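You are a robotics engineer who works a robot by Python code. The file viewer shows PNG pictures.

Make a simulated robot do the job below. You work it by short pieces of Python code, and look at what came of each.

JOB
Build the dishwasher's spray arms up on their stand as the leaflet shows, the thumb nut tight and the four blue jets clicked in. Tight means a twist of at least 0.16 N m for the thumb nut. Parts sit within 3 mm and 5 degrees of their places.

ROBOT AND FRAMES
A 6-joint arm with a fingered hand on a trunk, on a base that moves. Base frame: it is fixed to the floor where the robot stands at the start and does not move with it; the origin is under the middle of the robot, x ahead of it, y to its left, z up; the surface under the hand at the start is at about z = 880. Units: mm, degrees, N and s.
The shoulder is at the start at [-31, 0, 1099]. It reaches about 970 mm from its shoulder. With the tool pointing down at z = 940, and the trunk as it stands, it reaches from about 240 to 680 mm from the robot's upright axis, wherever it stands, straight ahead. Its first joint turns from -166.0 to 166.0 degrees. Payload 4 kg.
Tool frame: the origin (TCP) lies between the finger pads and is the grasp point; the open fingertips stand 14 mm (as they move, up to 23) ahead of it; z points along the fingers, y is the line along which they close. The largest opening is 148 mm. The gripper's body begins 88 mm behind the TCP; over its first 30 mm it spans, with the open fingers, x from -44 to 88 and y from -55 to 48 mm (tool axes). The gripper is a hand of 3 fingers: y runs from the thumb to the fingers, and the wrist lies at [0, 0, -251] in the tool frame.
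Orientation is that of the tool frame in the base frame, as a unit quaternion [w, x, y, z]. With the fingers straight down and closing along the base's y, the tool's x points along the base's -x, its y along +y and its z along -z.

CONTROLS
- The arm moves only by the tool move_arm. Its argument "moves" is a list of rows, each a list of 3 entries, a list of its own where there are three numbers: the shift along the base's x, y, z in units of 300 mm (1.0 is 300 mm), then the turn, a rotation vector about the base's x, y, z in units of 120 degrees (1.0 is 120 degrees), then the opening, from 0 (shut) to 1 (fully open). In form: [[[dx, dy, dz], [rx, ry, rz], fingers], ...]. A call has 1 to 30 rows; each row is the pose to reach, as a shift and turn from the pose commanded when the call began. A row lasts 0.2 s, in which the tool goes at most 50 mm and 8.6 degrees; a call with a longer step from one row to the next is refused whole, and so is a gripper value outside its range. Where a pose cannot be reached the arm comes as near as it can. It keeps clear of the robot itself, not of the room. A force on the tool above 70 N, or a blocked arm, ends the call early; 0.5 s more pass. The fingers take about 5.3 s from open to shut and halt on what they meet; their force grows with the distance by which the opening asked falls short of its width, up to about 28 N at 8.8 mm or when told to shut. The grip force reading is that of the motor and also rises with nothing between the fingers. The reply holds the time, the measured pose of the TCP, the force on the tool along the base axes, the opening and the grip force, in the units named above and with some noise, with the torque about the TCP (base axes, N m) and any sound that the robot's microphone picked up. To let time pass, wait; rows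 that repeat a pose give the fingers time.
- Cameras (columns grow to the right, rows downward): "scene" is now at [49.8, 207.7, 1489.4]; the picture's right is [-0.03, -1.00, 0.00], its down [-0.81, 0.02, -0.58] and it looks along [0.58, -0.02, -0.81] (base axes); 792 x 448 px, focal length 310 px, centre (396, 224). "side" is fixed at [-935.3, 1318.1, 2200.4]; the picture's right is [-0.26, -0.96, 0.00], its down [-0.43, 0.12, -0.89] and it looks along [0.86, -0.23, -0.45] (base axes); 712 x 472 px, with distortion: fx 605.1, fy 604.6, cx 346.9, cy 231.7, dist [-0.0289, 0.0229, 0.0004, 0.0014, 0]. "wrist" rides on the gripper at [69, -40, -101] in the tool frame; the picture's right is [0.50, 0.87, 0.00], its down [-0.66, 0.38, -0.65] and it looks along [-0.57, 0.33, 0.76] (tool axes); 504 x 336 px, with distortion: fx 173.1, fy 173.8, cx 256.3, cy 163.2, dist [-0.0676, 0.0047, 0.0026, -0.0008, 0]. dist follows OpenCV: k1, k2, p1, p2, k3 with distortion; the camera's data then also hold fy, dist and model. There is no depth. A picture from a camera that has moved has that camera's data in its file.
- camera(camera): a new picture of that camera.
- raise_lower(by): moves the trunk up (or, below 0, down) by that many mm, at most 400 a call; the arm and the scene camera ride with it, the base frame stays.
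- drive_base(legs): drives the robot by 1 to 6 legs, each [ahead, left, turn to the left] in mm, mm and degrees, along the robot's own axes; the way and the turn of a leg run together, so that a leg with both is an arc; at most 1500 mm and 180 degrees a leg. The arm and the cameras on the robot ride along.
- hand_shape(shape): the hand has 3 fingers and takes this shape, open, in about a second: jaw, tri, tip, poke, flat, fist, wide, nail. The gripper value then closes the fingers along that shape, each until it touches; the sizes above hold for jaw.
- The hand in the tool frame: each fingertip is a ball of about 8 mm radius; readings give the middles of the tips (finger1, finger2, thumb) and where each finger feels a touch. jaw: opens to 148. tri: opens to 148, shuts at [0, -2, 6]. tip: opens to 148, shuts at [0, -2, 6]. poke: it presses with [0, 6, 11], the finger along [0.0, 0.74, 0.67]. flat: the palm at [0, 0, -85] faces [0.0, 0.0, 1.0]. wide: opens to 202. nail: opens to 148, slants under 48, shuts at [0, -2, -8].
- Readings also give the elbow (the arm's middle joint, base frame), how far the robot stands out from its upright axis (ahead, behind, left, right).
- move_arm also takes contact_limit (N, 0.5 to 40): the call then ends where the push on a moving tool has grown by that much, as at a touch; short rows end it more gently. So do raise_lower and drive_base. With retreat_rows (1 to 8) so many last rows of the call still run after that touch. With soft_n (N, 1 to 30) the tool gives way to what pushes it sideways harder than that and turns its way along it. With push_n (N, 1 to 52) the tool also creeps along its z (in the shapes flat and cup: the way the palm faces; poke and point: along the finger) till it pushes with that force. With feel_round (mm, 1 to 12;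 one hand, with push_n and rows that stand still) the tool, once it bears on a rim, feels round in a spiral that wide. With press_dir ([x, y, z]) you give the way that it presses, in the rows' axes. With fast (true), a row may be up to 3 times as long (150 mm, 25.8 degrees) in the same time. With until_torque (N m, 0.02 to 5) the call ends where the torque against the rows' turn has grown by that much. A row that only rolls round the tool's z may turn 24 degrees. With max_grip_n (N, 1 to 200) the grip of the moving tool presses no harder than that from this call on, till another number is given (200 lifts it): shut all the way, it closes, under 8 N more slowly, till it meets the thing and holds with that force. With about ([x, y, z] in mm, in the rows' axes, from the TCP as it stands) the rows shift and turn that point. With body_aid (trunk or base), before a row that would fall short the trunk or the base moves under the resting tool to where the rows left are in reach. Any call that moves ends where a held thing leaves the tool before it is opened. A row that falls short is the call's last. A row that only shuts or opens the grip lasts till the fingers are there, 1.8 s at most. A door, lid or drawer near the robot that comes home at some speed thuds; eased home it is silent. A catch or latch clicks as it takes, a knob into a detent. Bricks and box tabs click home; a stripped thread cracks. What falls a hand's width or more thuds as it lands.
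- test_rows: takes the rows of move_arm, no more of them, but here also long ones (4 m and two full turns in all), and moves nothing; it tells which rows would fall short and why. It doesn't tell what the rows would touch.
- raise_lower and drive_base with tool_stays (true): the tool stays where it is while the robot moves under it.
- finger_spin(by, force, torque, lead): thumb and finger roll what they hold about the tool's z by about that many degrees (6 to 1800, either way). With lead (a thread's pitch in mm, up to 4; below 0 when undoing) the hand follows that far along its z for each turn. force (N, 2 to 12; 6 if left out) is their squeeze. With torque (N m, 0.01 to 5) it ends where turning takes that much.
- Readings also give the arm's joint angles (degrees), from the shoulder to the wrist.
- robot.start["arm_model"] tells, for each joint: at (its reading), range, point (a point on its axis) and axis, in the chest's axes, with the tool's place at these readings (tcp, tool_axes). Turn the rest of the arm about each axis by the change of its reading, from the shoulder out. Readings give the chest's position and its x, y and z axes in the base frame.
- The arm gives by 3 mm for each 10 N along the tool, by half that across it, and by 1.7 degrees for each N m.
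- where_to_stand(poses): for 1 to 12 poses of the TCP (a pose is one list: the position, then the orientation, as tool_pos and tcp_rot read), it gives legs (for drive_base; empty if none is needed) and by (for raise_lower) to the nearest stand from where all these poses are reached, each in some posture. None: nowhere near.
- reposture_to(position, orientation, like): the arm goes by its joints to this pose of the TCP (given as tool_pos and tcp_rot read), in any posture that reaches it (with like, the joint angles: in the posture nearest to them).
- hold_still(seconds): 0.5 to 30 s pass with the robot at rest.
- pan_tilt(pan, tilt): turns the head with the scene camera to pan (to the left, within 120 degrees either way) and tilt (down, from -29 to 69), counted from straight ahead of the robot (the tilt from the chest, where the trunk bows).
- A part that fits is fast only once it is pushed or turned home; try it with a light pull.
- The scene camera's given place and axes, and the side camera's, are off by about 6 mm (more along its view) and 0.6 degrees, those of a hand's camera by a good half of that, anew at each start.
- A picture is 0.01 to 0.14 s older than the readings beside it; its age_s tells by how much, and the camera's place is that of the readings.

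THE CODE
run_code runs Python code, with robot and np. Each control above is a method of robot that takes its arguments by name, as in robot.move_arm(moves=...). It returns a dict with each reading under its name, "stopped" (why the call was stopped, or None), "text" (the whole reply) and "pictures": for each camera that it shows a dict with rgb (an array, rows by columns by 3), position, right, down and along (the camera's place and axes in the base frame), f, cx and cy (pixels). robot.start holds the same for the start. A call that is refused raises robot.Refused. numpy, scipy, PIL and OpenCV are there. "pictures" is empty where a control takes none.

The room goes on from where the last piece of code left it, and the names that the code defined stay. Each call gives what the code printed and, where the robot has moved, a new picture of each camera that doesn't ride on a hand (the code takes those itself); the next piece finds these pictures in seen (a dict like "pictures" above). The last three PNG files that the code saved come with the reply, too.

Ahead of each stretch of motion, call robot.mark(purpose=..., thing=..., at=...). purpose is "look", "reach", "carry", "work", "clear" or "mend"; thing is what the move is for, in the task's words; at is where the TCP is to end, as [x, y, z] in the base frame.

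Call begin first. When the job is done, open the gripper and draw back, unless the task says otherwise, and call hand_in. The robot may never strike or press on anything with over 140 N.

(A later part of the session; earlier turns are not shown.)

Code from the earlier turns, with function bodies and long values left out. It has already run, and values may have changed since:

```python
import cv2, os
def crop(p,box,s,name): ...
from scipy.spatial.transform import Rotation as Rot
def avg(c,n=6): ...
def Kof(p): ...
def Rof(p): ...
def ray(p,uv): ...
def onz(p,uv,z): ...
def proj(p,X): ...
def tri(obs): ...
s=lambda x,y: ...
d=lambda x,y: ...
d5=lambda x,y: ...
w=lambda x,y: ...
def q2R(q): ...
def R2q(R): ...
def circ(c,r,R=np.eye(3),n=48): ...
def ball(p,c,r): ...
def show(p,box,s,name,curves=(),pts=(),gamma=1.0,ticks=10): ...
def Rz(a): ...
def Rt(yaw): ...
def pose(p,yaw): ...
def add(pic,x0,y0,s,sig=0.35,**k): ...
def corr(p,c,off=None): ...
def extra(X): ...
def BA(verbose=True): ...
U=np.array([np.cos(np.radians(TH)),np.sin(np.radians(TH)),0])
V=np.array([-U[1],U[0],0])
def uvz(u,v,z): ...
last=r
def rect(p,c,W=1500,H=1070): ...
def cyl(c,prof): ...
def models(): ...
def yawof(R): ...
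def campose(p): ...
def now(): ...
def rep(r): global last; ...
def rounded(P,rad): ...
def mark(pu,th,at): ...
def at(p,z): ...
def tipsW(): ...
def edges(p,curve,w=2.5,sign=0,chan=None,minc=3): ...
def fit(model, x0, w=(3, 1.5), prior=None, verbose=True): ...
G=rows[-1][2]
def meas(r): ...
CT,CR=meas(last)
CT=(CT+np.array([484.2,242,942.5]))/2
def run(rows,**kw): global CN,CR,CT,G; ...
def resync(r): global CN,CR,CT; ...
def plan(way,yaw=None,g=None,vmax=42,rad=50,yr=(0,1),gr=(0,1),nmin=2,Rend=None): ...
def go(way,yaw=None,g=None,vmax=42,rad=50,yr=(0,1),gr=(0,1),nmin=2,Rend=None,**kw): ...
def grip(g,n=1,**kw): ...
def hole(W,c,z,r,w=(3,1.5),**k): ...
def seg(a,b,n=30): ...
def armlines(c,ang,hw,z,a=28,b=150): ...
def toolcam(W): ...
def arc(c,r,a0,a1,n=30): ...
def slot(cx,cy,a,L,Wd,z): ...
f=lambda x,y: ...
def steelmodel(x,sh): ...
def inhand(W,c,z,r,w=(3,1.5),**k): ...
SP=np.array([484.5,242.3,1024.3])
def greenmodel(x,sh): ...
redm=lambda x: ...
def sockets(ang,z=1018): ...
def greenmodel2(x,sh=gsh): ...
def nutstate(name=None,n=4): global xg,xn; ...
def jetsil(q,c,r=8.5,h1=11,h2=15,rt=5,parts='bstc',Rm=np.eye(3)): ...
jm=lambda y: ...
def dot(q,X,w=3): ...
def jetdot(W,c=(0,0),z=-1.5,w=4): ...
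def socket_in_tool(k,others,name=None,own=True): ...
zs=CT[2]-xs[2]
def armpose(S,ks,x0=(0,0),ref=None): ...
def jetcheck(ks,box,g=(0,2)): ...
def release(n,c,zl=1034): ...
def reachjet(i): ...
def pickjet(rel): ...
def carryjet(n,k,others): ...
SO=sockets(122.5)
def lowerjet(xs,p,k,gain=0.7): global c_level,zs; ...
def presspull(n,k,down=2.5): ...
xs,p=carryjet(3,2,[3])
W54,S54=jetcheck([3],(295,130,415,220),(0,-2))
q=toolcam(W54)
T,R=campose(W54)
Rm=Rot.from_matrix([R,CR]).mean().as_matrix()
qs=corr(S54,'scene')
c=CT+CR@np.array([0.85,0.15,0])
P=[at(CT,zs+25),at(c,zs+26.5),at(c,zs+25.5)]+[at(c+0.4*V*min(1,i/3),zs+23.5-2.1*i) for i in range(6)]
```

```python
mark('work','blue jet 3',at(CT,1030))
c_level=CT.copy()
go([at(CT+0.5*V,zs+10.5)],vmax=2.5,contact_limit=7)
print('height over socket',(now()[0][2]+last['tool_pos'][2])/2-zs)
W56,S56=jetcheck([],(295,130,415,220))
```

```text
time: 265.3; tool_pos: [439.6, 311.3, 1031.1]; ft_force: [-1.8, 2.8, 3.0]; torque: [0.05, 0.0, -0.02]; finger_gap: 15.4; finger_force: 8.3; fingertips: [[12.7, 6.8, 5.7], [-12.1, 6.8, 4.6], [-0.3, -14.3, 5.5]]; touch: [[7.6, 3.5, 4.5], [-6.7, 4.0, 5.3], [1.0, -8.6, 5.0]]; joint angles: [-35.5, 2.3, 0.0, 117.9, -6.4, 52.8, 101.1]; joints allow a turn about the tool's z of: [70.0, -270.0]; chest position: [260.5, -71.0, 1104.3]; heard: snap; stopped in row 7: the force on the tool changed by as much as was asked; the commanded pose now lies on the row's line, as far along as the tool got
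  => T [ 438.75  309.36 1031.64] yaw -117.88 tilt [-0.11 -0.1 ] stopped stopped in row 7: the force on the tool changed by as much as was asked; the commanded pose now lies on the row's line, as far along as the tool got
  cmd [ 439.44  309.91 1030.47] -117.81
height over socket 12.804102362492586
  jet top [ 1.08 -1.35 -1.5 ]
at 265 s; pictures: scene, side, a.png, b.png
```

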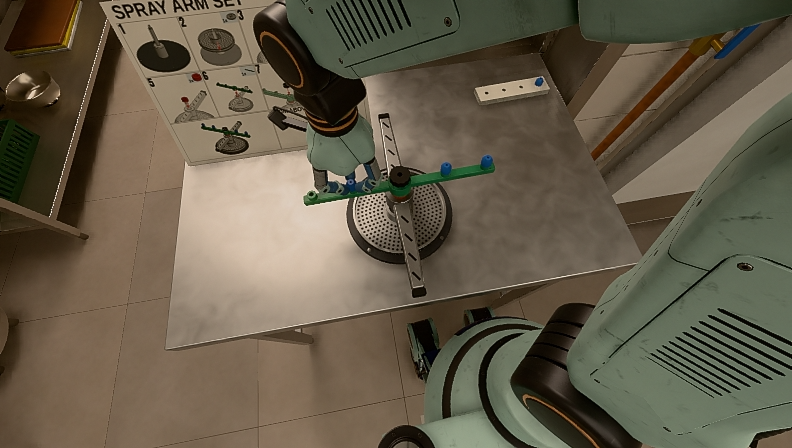

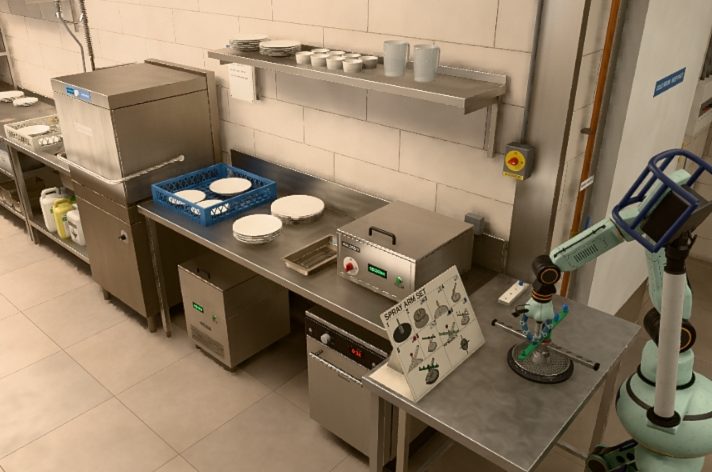

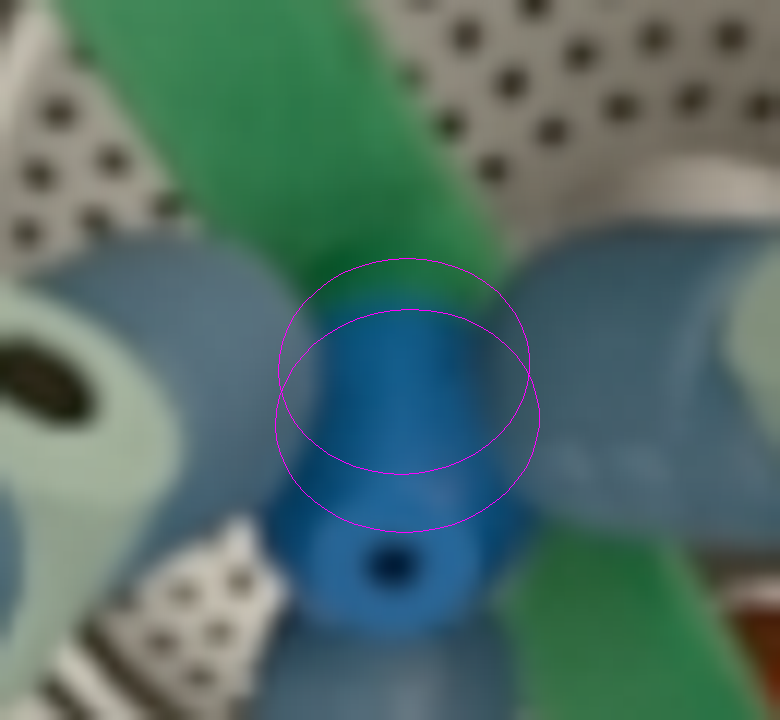

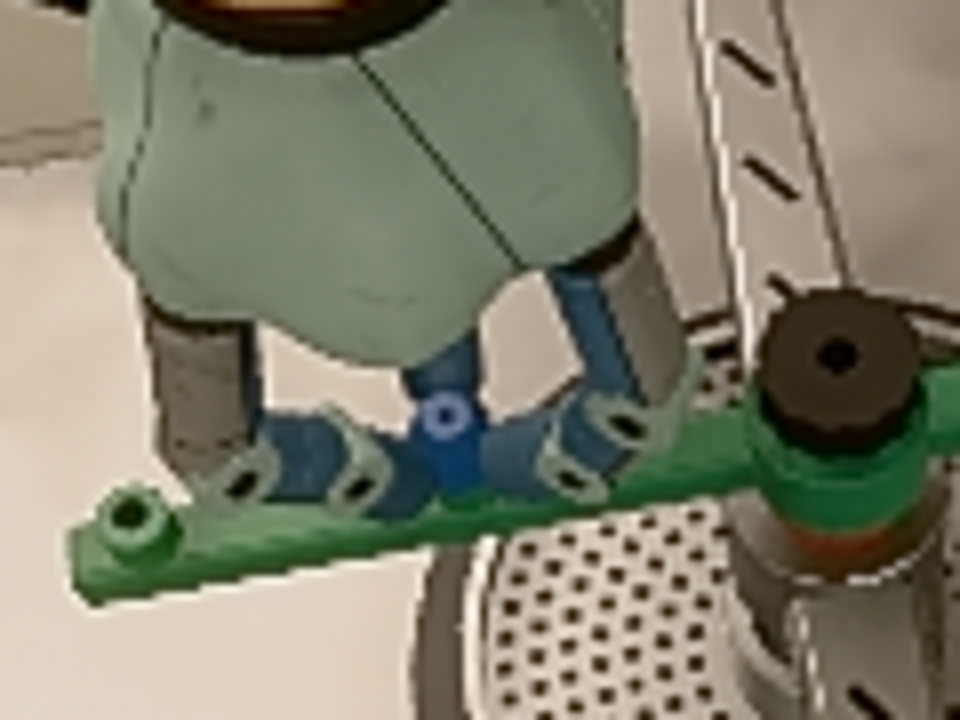

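```python
cl=CT-0.3*V;c_level=cl-0.8*V
presspull(3,2,down=0)
W57,S57=jetcheck([],(295,130,415,220));os.replace('b.png','c.png')
if last.get('mean force',last['ft_force'])[2]<-1.2:
    release(3,cl)
    rel=reachjet(3)
    S58=avg('scene',4)
    show(corr(S58,'scene'),(290,140,510,230),7,'b.png',sum([cyl(c,[(8.6,1018),(5,1034)]) for c in SO[:3]],[])+[circ(c,4) for c in SO[3:]],gamma=0.8)
```

```text
time: 266.6; tool_pos: [439.8, 310.1, 1037.4]; ft_force: [-1.5, 2.1, -0.9]; mean force: [-0.26, 1.2, -1.34]; torque: [0.06, 0.0, -0.01]; finger_gap: 15.1; finger_force: 7.7; fingertips: [[12.7, 6.8, 5.7], [-12.1, 6.9, 4.8], [0.4, -14.4, 5.1]]; touch: [[8.2, 4.8, 4.7], [-7.7, 4.9, 5.1], [0.9, -8.5, 5.8]]; joint angles: [-35.5, 1.5, 0.0, 117.5, -6.2, 53.9, 100.8]; joints allow a turn about the tool's z of: [70.0, -270.0]; chest position: [260.7, -71.0, 1104.3]
  => T [ 440.34  308.31 1039.11] yaw -117.78 tilt [-0.25 -0.02] stopped None
  cmd [ 440.05  309.09 1038.66] -117.79
  jet top [ 0.76 -0.24 -1.5 ]
time: 267.7; tool_pos: [442.2, 308.8, 1034.2]; ft_force: [0.5, 1.0, 0.1]; torque: [0.02, -0.03, 0.02]; finger_gap: 30.2; finger_force: 0.1; fingertips: [[19.5, 11.2, 6.1], [-18.8, 10.2, 5.6], [0.2, -23.6, 5.9]]; joint angles: [-35.5, 2.0, 0.0, 117.8, -6.4, 53.3, 101.0]; joints allow a turn about the tool's z of: [70.0, -270.0]; chest position: [260.8, -71.2, 1104.3]
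  => T [ 440.25  308.13 1033.16] yaw -117.81 tilt [-0.11 -0.12] stopped None
  cmd [ 440.15  309.26 1033.89] -117.78
time: 272.4; tool_pos: [938.5, 56.0, 942.6]; ft_force: [0.1, -0.2, -1.1]; torque: [0.0, 0.0, 0.0]; finger_gap: 30.3; finger_force: 0.1; fingertips: [[20.5, 10.3, 6.5], [-18.8, 10.2, 5.6], [0.2, -23.6, 5.9]]; joint angles: [25.3, 46.7, 0.0, 56.8, 3.9, 68.4, 35.0]; joints allow a turn about the tool's z of: [130.0, -200.0]; chest position: [260.8, -71.2, 1104.3]
  => T [940.12  54.64 942.  ] yaw -117.32 tilt [ 0.05 -0.07] stopped None
  cmd [939.6   55.61 942.08] -117.44
fit [940.7   55.19] n 36 med 0.05
rel [0.58 0.54 0.  ]
at 272 s; pictures: scene, side, c.png, a.png, b.png
```

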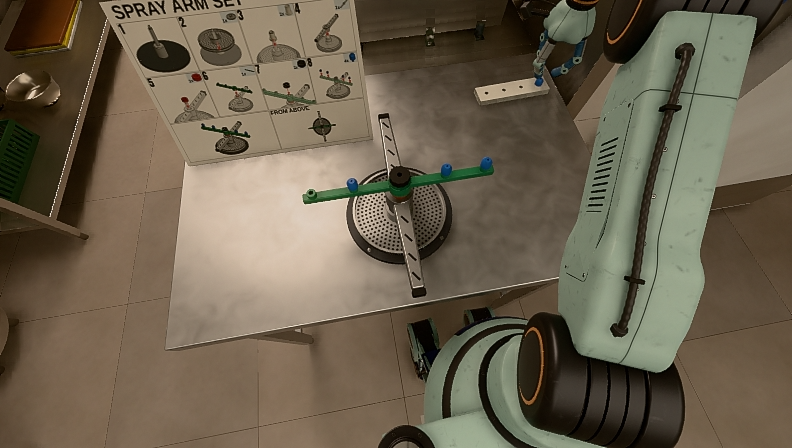

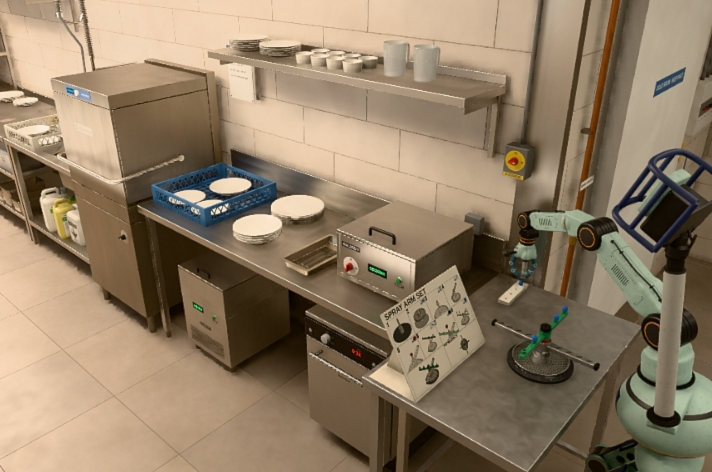

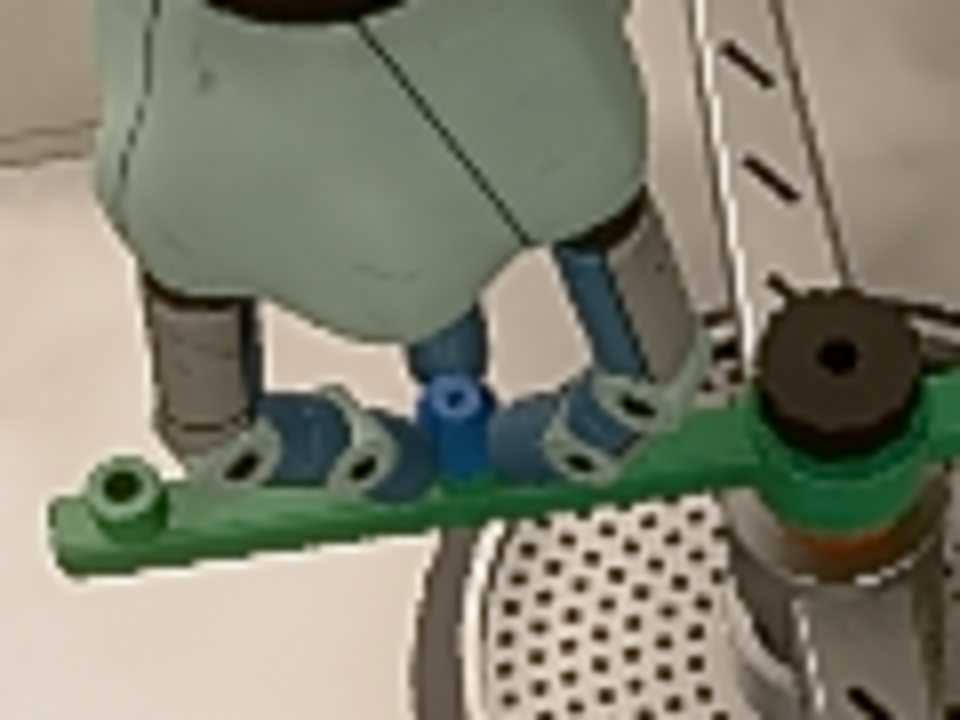

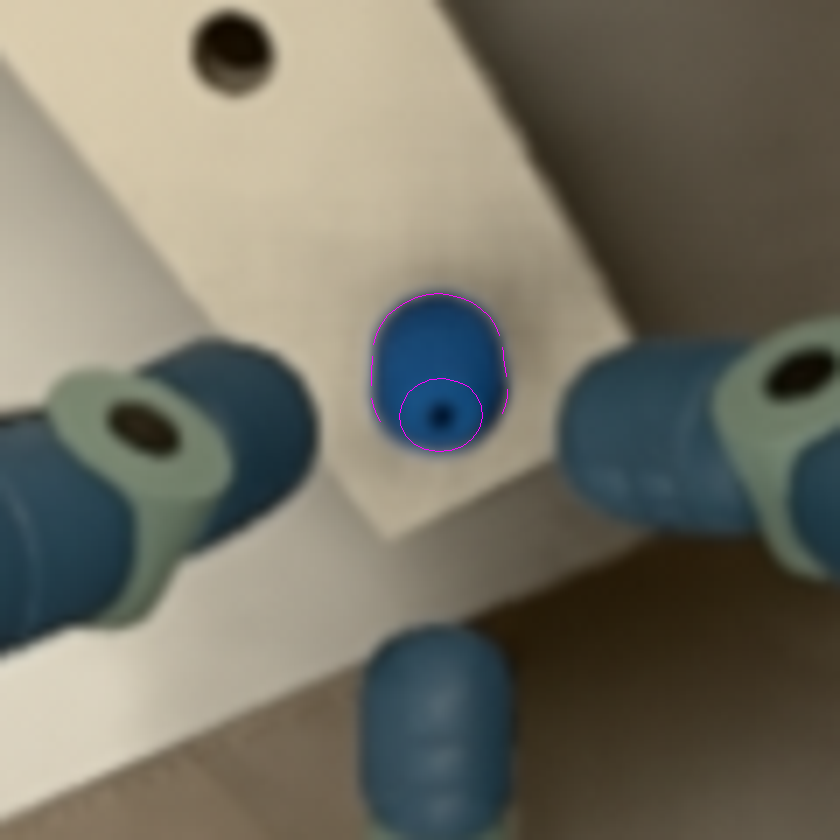

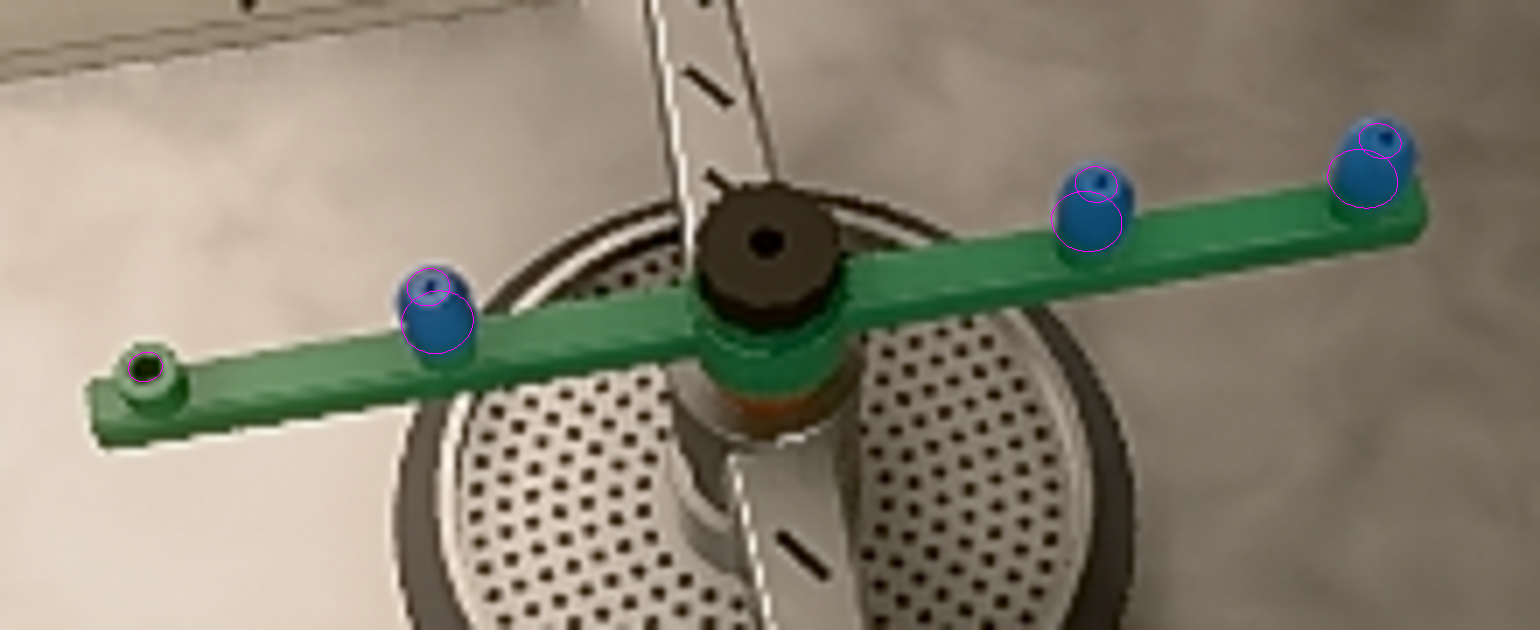

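```python
t=robot.test_rows(moves=[[list((at(SO[3],z)-CT)/300),[0,0,0],G] for z in (1088,1058,1025)])['text'];print(t)
assert t.startswith('every row')
pickjet(rel*0.85)
xs,p=carryjet(4,3,[])
```

```text
every row is in reach
fingertips at the last pose, as now bent (base frame): [[423.0, 382.0, 1020.0], [406.0, 348.0, 1020.0], [384.0, 380.0, 1020.0]]
time: 274.6; tool_pos: [941.1, 57.0, 910.1]; ft_force: [-0.4, 0.0, 2.6]; torque: [0.01, 0.03, -0.02]; finger_gap: 28.3; finger_force: 0.0; fingertips: [[18.2, 10.8, 6.4], [-18.8, 10.2, 5.6], [-0.4, -22.0, 6.2]]; touch: [[18.8, 10.0, 14.8], -, [0.2, -23.5, 14.1]]; joint angles: [25.0, 49.0, 0.0, 57.8, 4.0, 65.0, 35.0]; joints allow a turn about the tool's z of: [130.0, -200.0]; chest position: [260.6, -71.2, 1104.3]
  => T [940.17  54.43 911.19] yaw -117.21 tilt [ 0.16 -0.2 ] stopped None
  cmd [940.2   56.   908.53] -117.44
  jet top [ 0.25 -1.07 -1.5 ]
time: 276.0; tool_pos: [941.9, 57.2, 909.8]; ft_force: [-0.5, -0.1, 1.3]; mean force: [-0.17, 0.19, 2.59]; torque: [-0.02, 0.03, 0.02]; finger_gap: 15.4; finger_force: 7.5; fingertips: [[12.8, 7.1, 5.1], [-13.0, 7.0, 5.2], [0.1, -14.2, 5.4]]; touch: [[7.9, 4.8, 5.2], [-7.9, 5.0, 5.2], [-0.6, -8.7, 5.2]]; joint angles: [25.0, 49.0, 0.0, 57.8, 4.0, 65.0, 35.0]; joints allow a turn about the tool's z of: [130.0, -200.0]; chest position: [260.6, -71.2, 1104.3]
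  => T [940.    54.41 910.71] yaw -117.22 tilt [ 0.13 -0.21] stopped None
  cmd [940.33  55.96 908.82] -117.41
  jet top [ 0.78 -0.54 -1.5 ]
time: 282.5; tool_pos: [402.6, 369.0, 1057.3]; ft_force: [0.1, 0.4, -0.3]; torque: [0.04, -0.03, 0.03]; finger_gap: 15.7; finger_force: 8.3; fingertips: [[12.8, 7.1, 5.1], [-13.0, 7.0, 5.2], [0.1, -14.2, 5.4]]; touch: [[8.0, 5.2, 5.0], [-7.6, 4.7, 4.2], [0.0, -8.4, 4.6]]; joint angles: [-43.4, 7.0, 0.0, 107.5, -6.9, 59.2, 108.1]; joints allow a turn about the tool's z of: [60.0, -280.0]; chest position: [260.8, -71.3, 1104.3]
  => T [ 403.29  369.11 1057.97] yaw -117.40 tilt [-0.24  0.08] stopped None
  cmd [ 403.11  368.53 1057.94] -117.47
fit [-1.04 -0.75 39.8   0.  ] n 25 med 0.1
  expected [ 0.38  1.01 39.73]
  jet top [ 0.83 -0.65 -1.5 ]
at 282 s; pictures: scene, side, a.png, b.png
```

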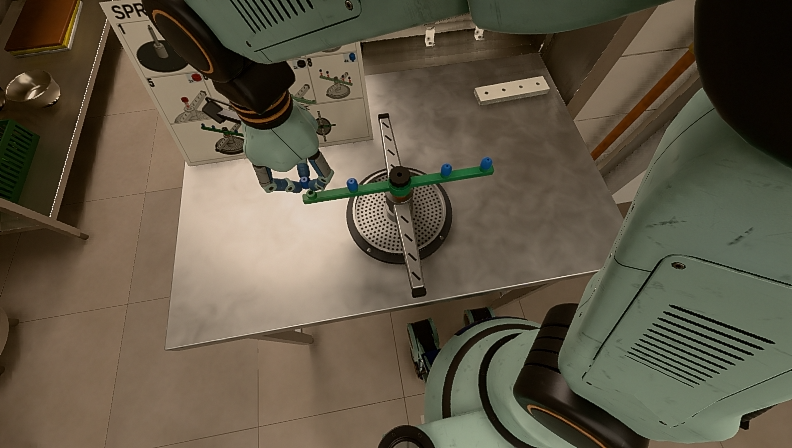

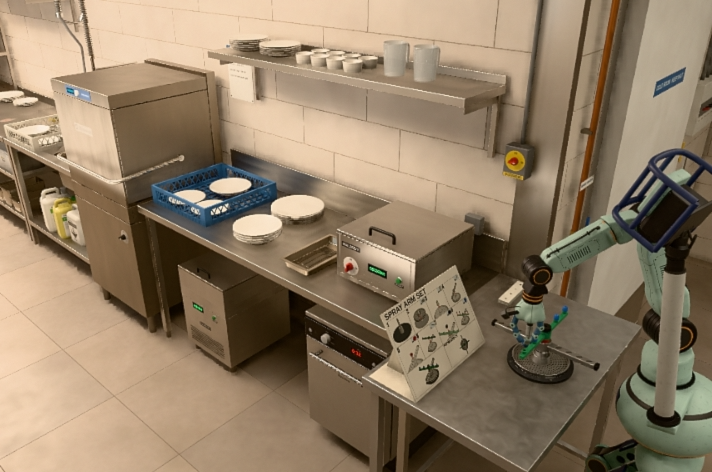

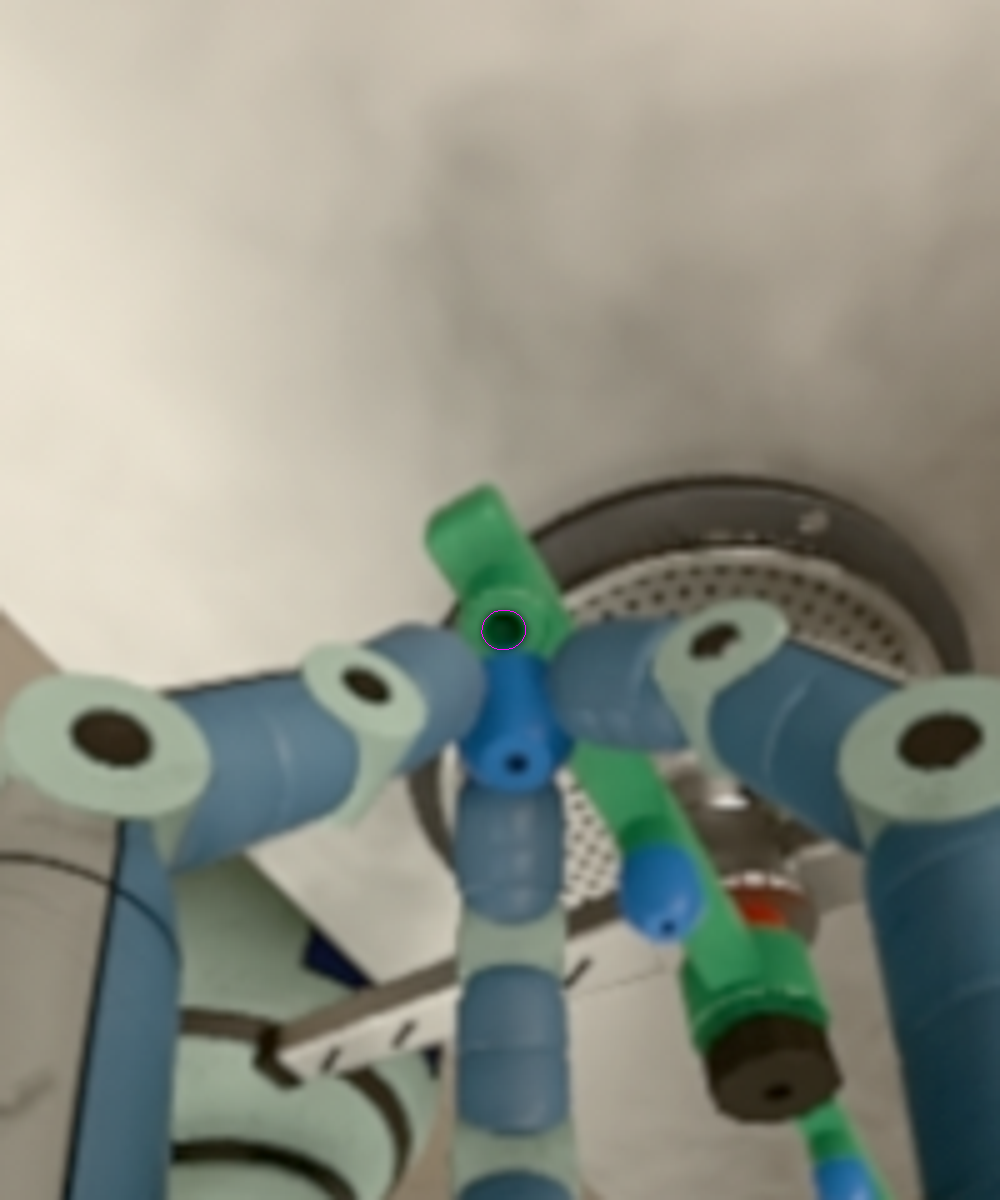

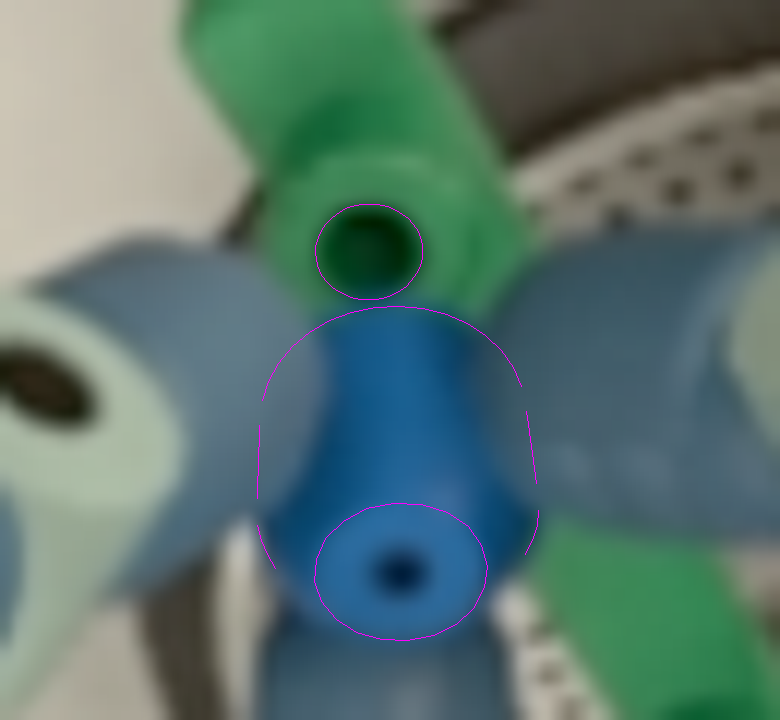

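```python
c=CT+CR@np.array([-0.7,0.1,0]);zs=CT[2]-xs[2];c_level=c.copy()
go([at(c,zs+31),at(c,zs+23),at(c+1.0*V,zs+8)],vmax=3,rad=3,contact_limit=6)
print('height over socket',(now()[0][2]+last['tool_pos'][2])/2-zs)
W59,S59=jetcheck([],(255,130,415,230))
```

```text
time: 285.6; tool_pos: [403.3, 369.3, 1027.0]; ft_force: [-1.2, 1.4, 2.7]; torque: [-0.01, -0.01, 0.03]; finger_gap: 16.2; finger_force: 7.9; fingertips: [[12.8, 7.1, 5.1], [-12.0, 7.1, 5.0], [0.1, -14.2, 5.4]]; touch: [[7.8, 3.6, 5.2], [-7.7, 4.7, 4.1], [0.1, -8.6, 4.4]]; joint angles: [-43.1, 9.1, 0.0, 110.1, -7.2, 54.4, 108.5]; joints allow a turn about the tool's z of: [60.0, -280.0]; chest position: [260.6, -71.2, 1104.3]; heard: snap
  => T [ 402.24  368.59 1027.44] yaw -117.37 tilt [-0.12  0.18] stopped None
  cmd [ 402.44  368.71 1026.18] -117.44
height over socket 9.084071741139041
  jet top [ 0.9 -1.1 -1.5]
at 286 s; pictures: scene, side, a.png, b.png
```

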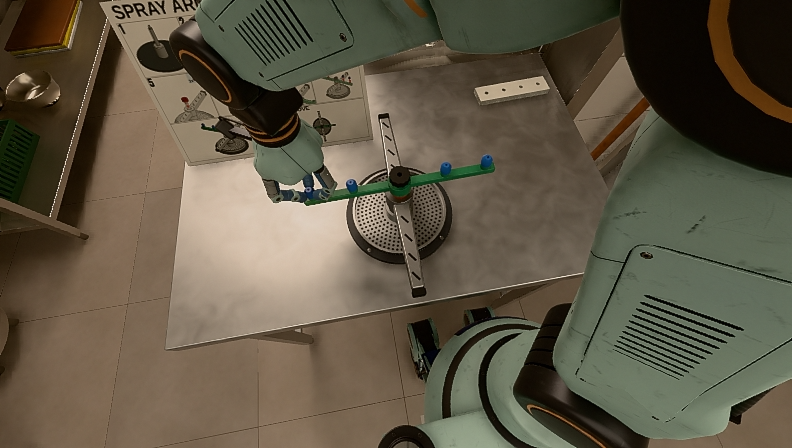

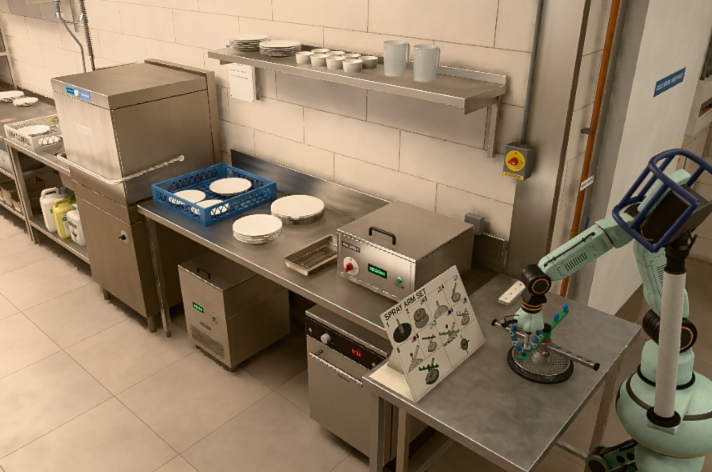

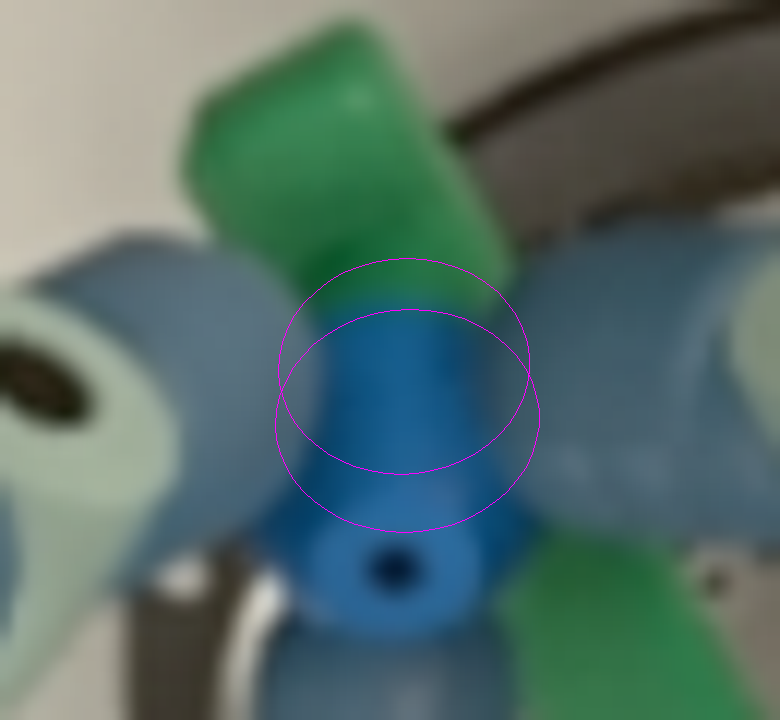

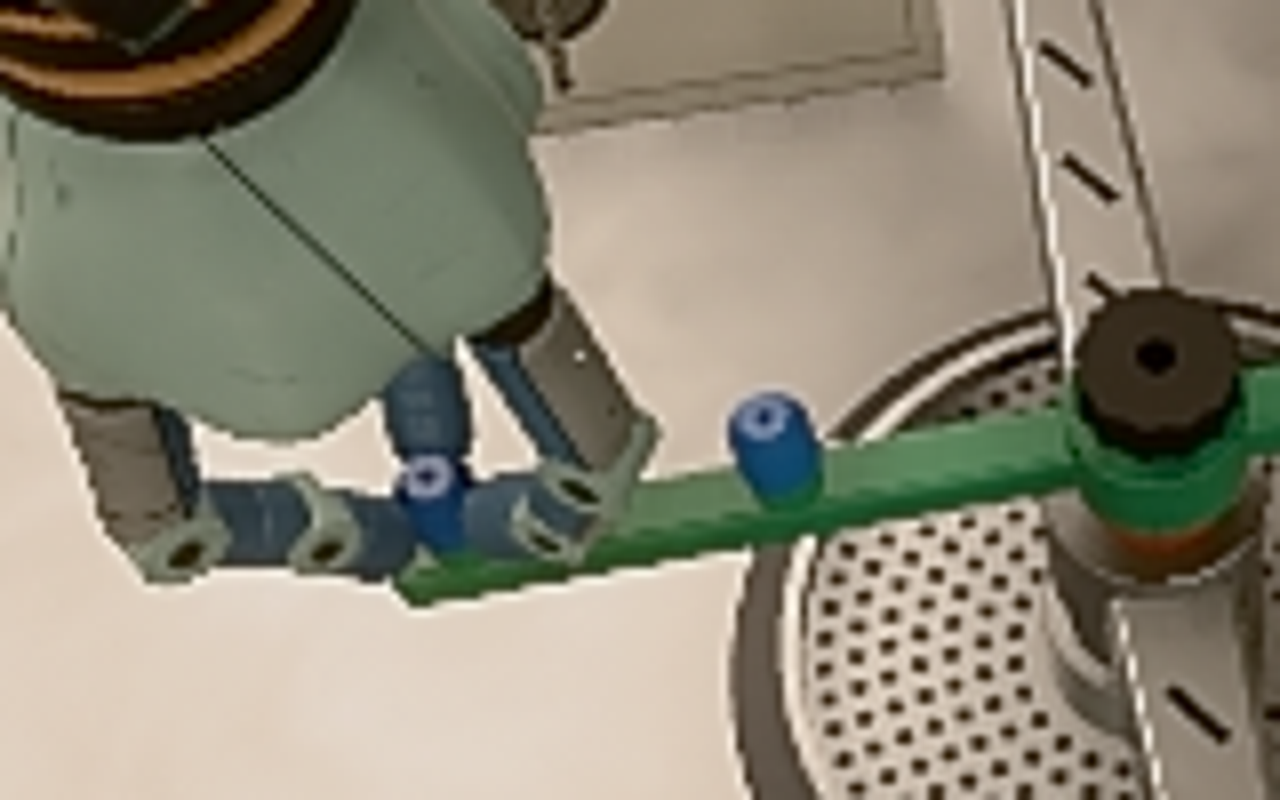

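```python
cl=CT-0.7*V;c_level=cl-0.7*V
presspull(4,3,down=0)
W60,S60=jetcheck([],(255,130,415,230))
```

```text
time: 286.9; tool_pos: [404.3, 368.6, 1041.0]; ft_force: [0.2, 0.3, 0.1]; mean force: [0.23, 0.62, 0.11]; torque: [0.0, 0.02, 0.01]; finger_gap: 16.0; finger_force: 7.8; fingertips: [[12.8, 7.1, 5.1], [-13.4, 7.9, 5.4], [0.1, -14.2, 5.4]]; touch: [[8.4, 5.5, 5.3], [-8.0, 5.0, 5.7], [0.2, -8.0, 5.3]]; joint angles: [-43.2, 8.0, 0.0, 109.2, -7.1, 56.4, 108.2]; joints allow a turn about the tool's z of: [60.0, -280.0]; chest position: [260.8, -71.2, 1104.3]
  => T [ 403.48  366.57 1041.45] yaw -117.38 tilt [-0.21  0.17] stopped None
  cmd [ 403.31  367.54 1041.57] -117.42
  jet top [ 0.65 -0.28 -1.5 ]
at 287 s; pictures: scene, side, a.png, b.png
```

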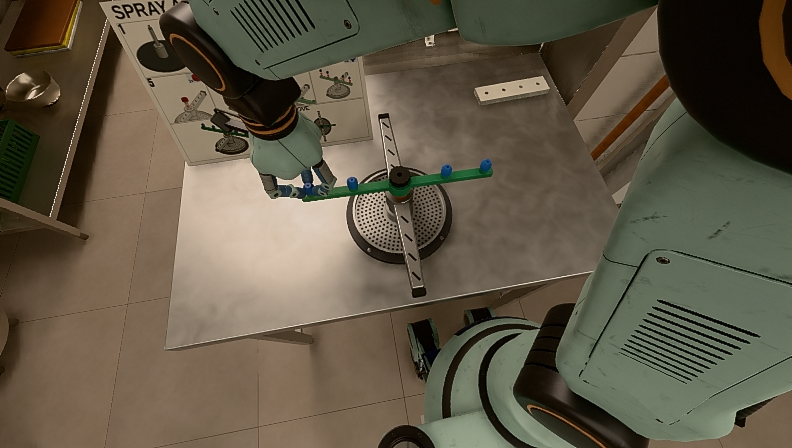

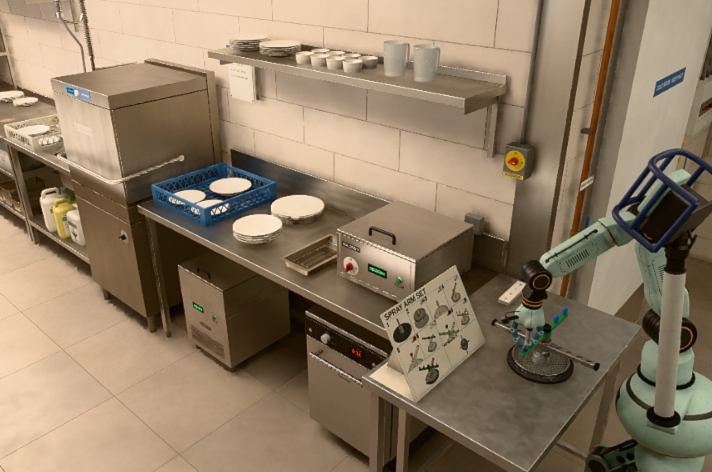

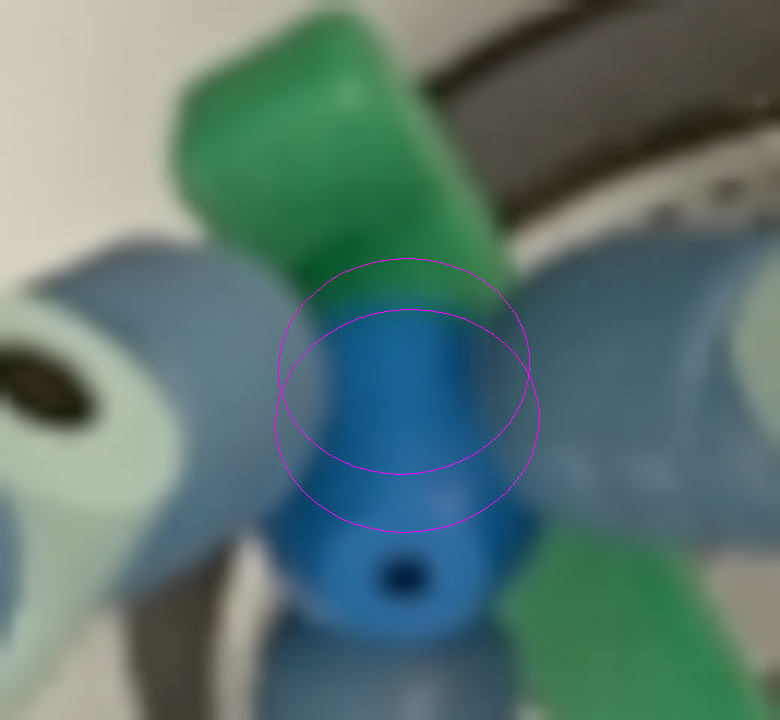

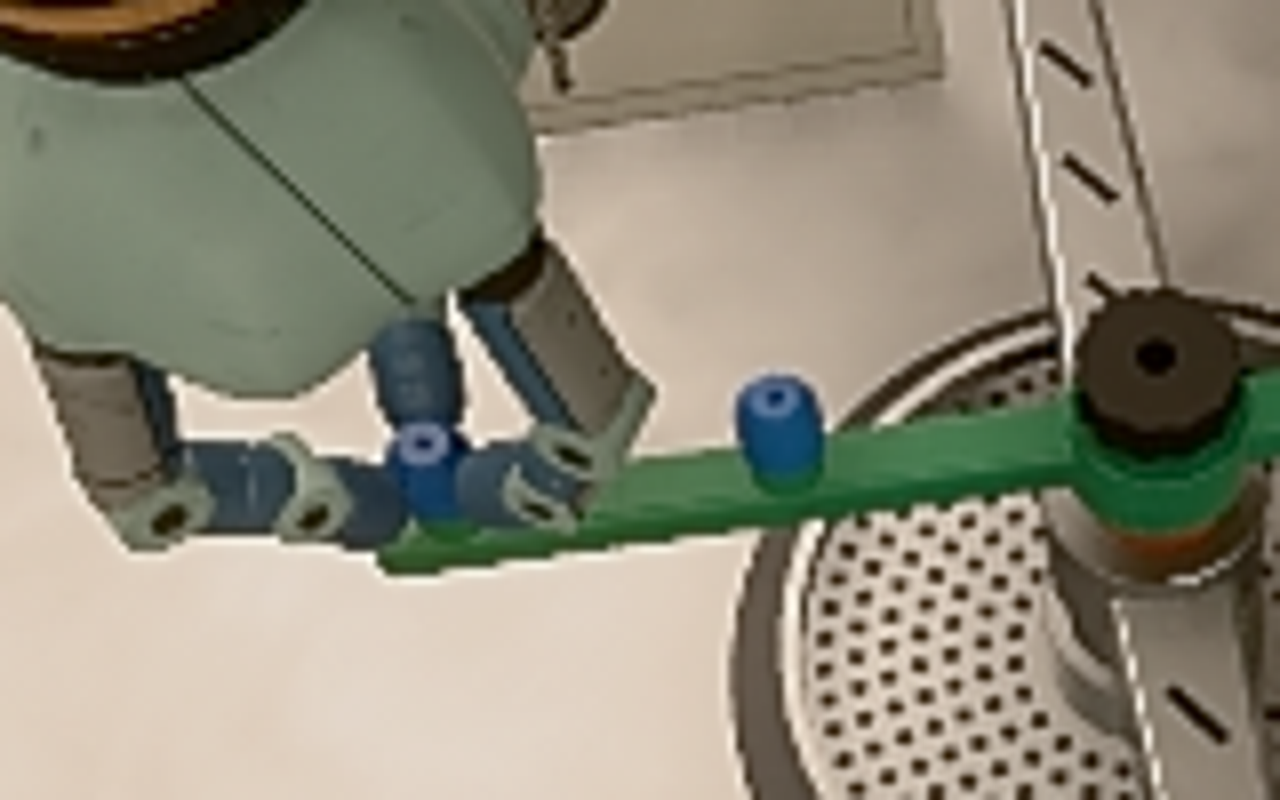

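```python
release(4,cl)
end=uvz(520,10,1220)
rows=plan([at(CT,1110),end],g=1.0,rad=40,gr=(0.3,1),vmax=18)
t=robot.test_rows(moves=rows)['text'];print(t)
assert t.startswith('every row')
mark('clear','spray arm set',end)
run(rows)
S61=avg('scene',6);W61=avg('wrist',6);D61=avg('side',8)
qs=corr(S61,'scene');qw=corr(W61,'wrist')
mods=sum([cyl(c,[(5,1034)]) for c in SO],[])+cyl(SP,[(17,1032),(93,905)])+armlines(SP,32.5,14,971)
show(qs,(290,100,510,310),6,'a.png',mods,gamma=0.8)
show(qw,(100,0,440,220),4,'b.png',gamma=0.9)
show(corr(D61,'side'),(480,290,610,395),10,'c.png',gamma=0.7)
for c in SO: 
    X=onz(qs,dot(qs,at(c,1034.5),2),1034.5);print(((X-SP)@np.c_[U,V]).round(1))
```

```text
time: 288.1; tool_pos: [402.9, 368.7, 1034.2]; ft_force: [-0.3, -0.2, -0.5]; torque: [-0.04, 0.0, -0.01]; finger_gap: 31.5; finger_force: 0.0; fingertips: [[18.2, 10.1, 5.3], [-19.4, 11.3, 5.5], [0.3, -22.5, 4.7]]; joint angles: [-43.1, 8.5, 0.0, 109.8, -7.2, 55.3, 108.3]; joints allow a turn about the tool's z of: [60.0, -280.0]; chest position: [260.8, -71.2, 1104.3]
  => T [ 402.02  366.94 1033.53] yaw -117.39 tilt [-0.18  0.04] stopped None
  cmd [ 402.75  368.07 1033.98] -117.40
every row is in reach
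fingertips at the last pose, as now bent (base frame): [[452.0, 301.0, 1215.0], [434.0, 266.0, 1215.0], [413.0, 299.0, 1215.0]]
time: 291.8; tool_pos: [433.5, 287.7, 1219.5]; ft_force: [0.7, -0.2, -0.2]; torque: [0.02, -0.01, 0.02]; finger_gap: 147.1; finger_force: 0.0; fingertips: [[70.4, 41.0, 5.3], [-70.2, 41.5, 6.6], [0.0, -80.4, 6.5]]; joint angles: [-38.1, -9.1, 0.0, 98.9, -5.3, 83.1, 99.9]; joints allow a turn about the tool's z of: [70.0, -270.0]; chest position: [260.8, -71.2, 1104.3]
  => T [ 433.05  286.3  1219.01] yaw -117.34 tilt [-0.15  0.13] stopped None
  cmd [ 433.2   287.69 1219.88] -117.38
[   0.1 -151.9]
[  0.6 -81.5]
[ 0.1 79.5]
[  0.2 149.9]
at 292 s; pictures: scene, side, a.png, b.png, c.png
```

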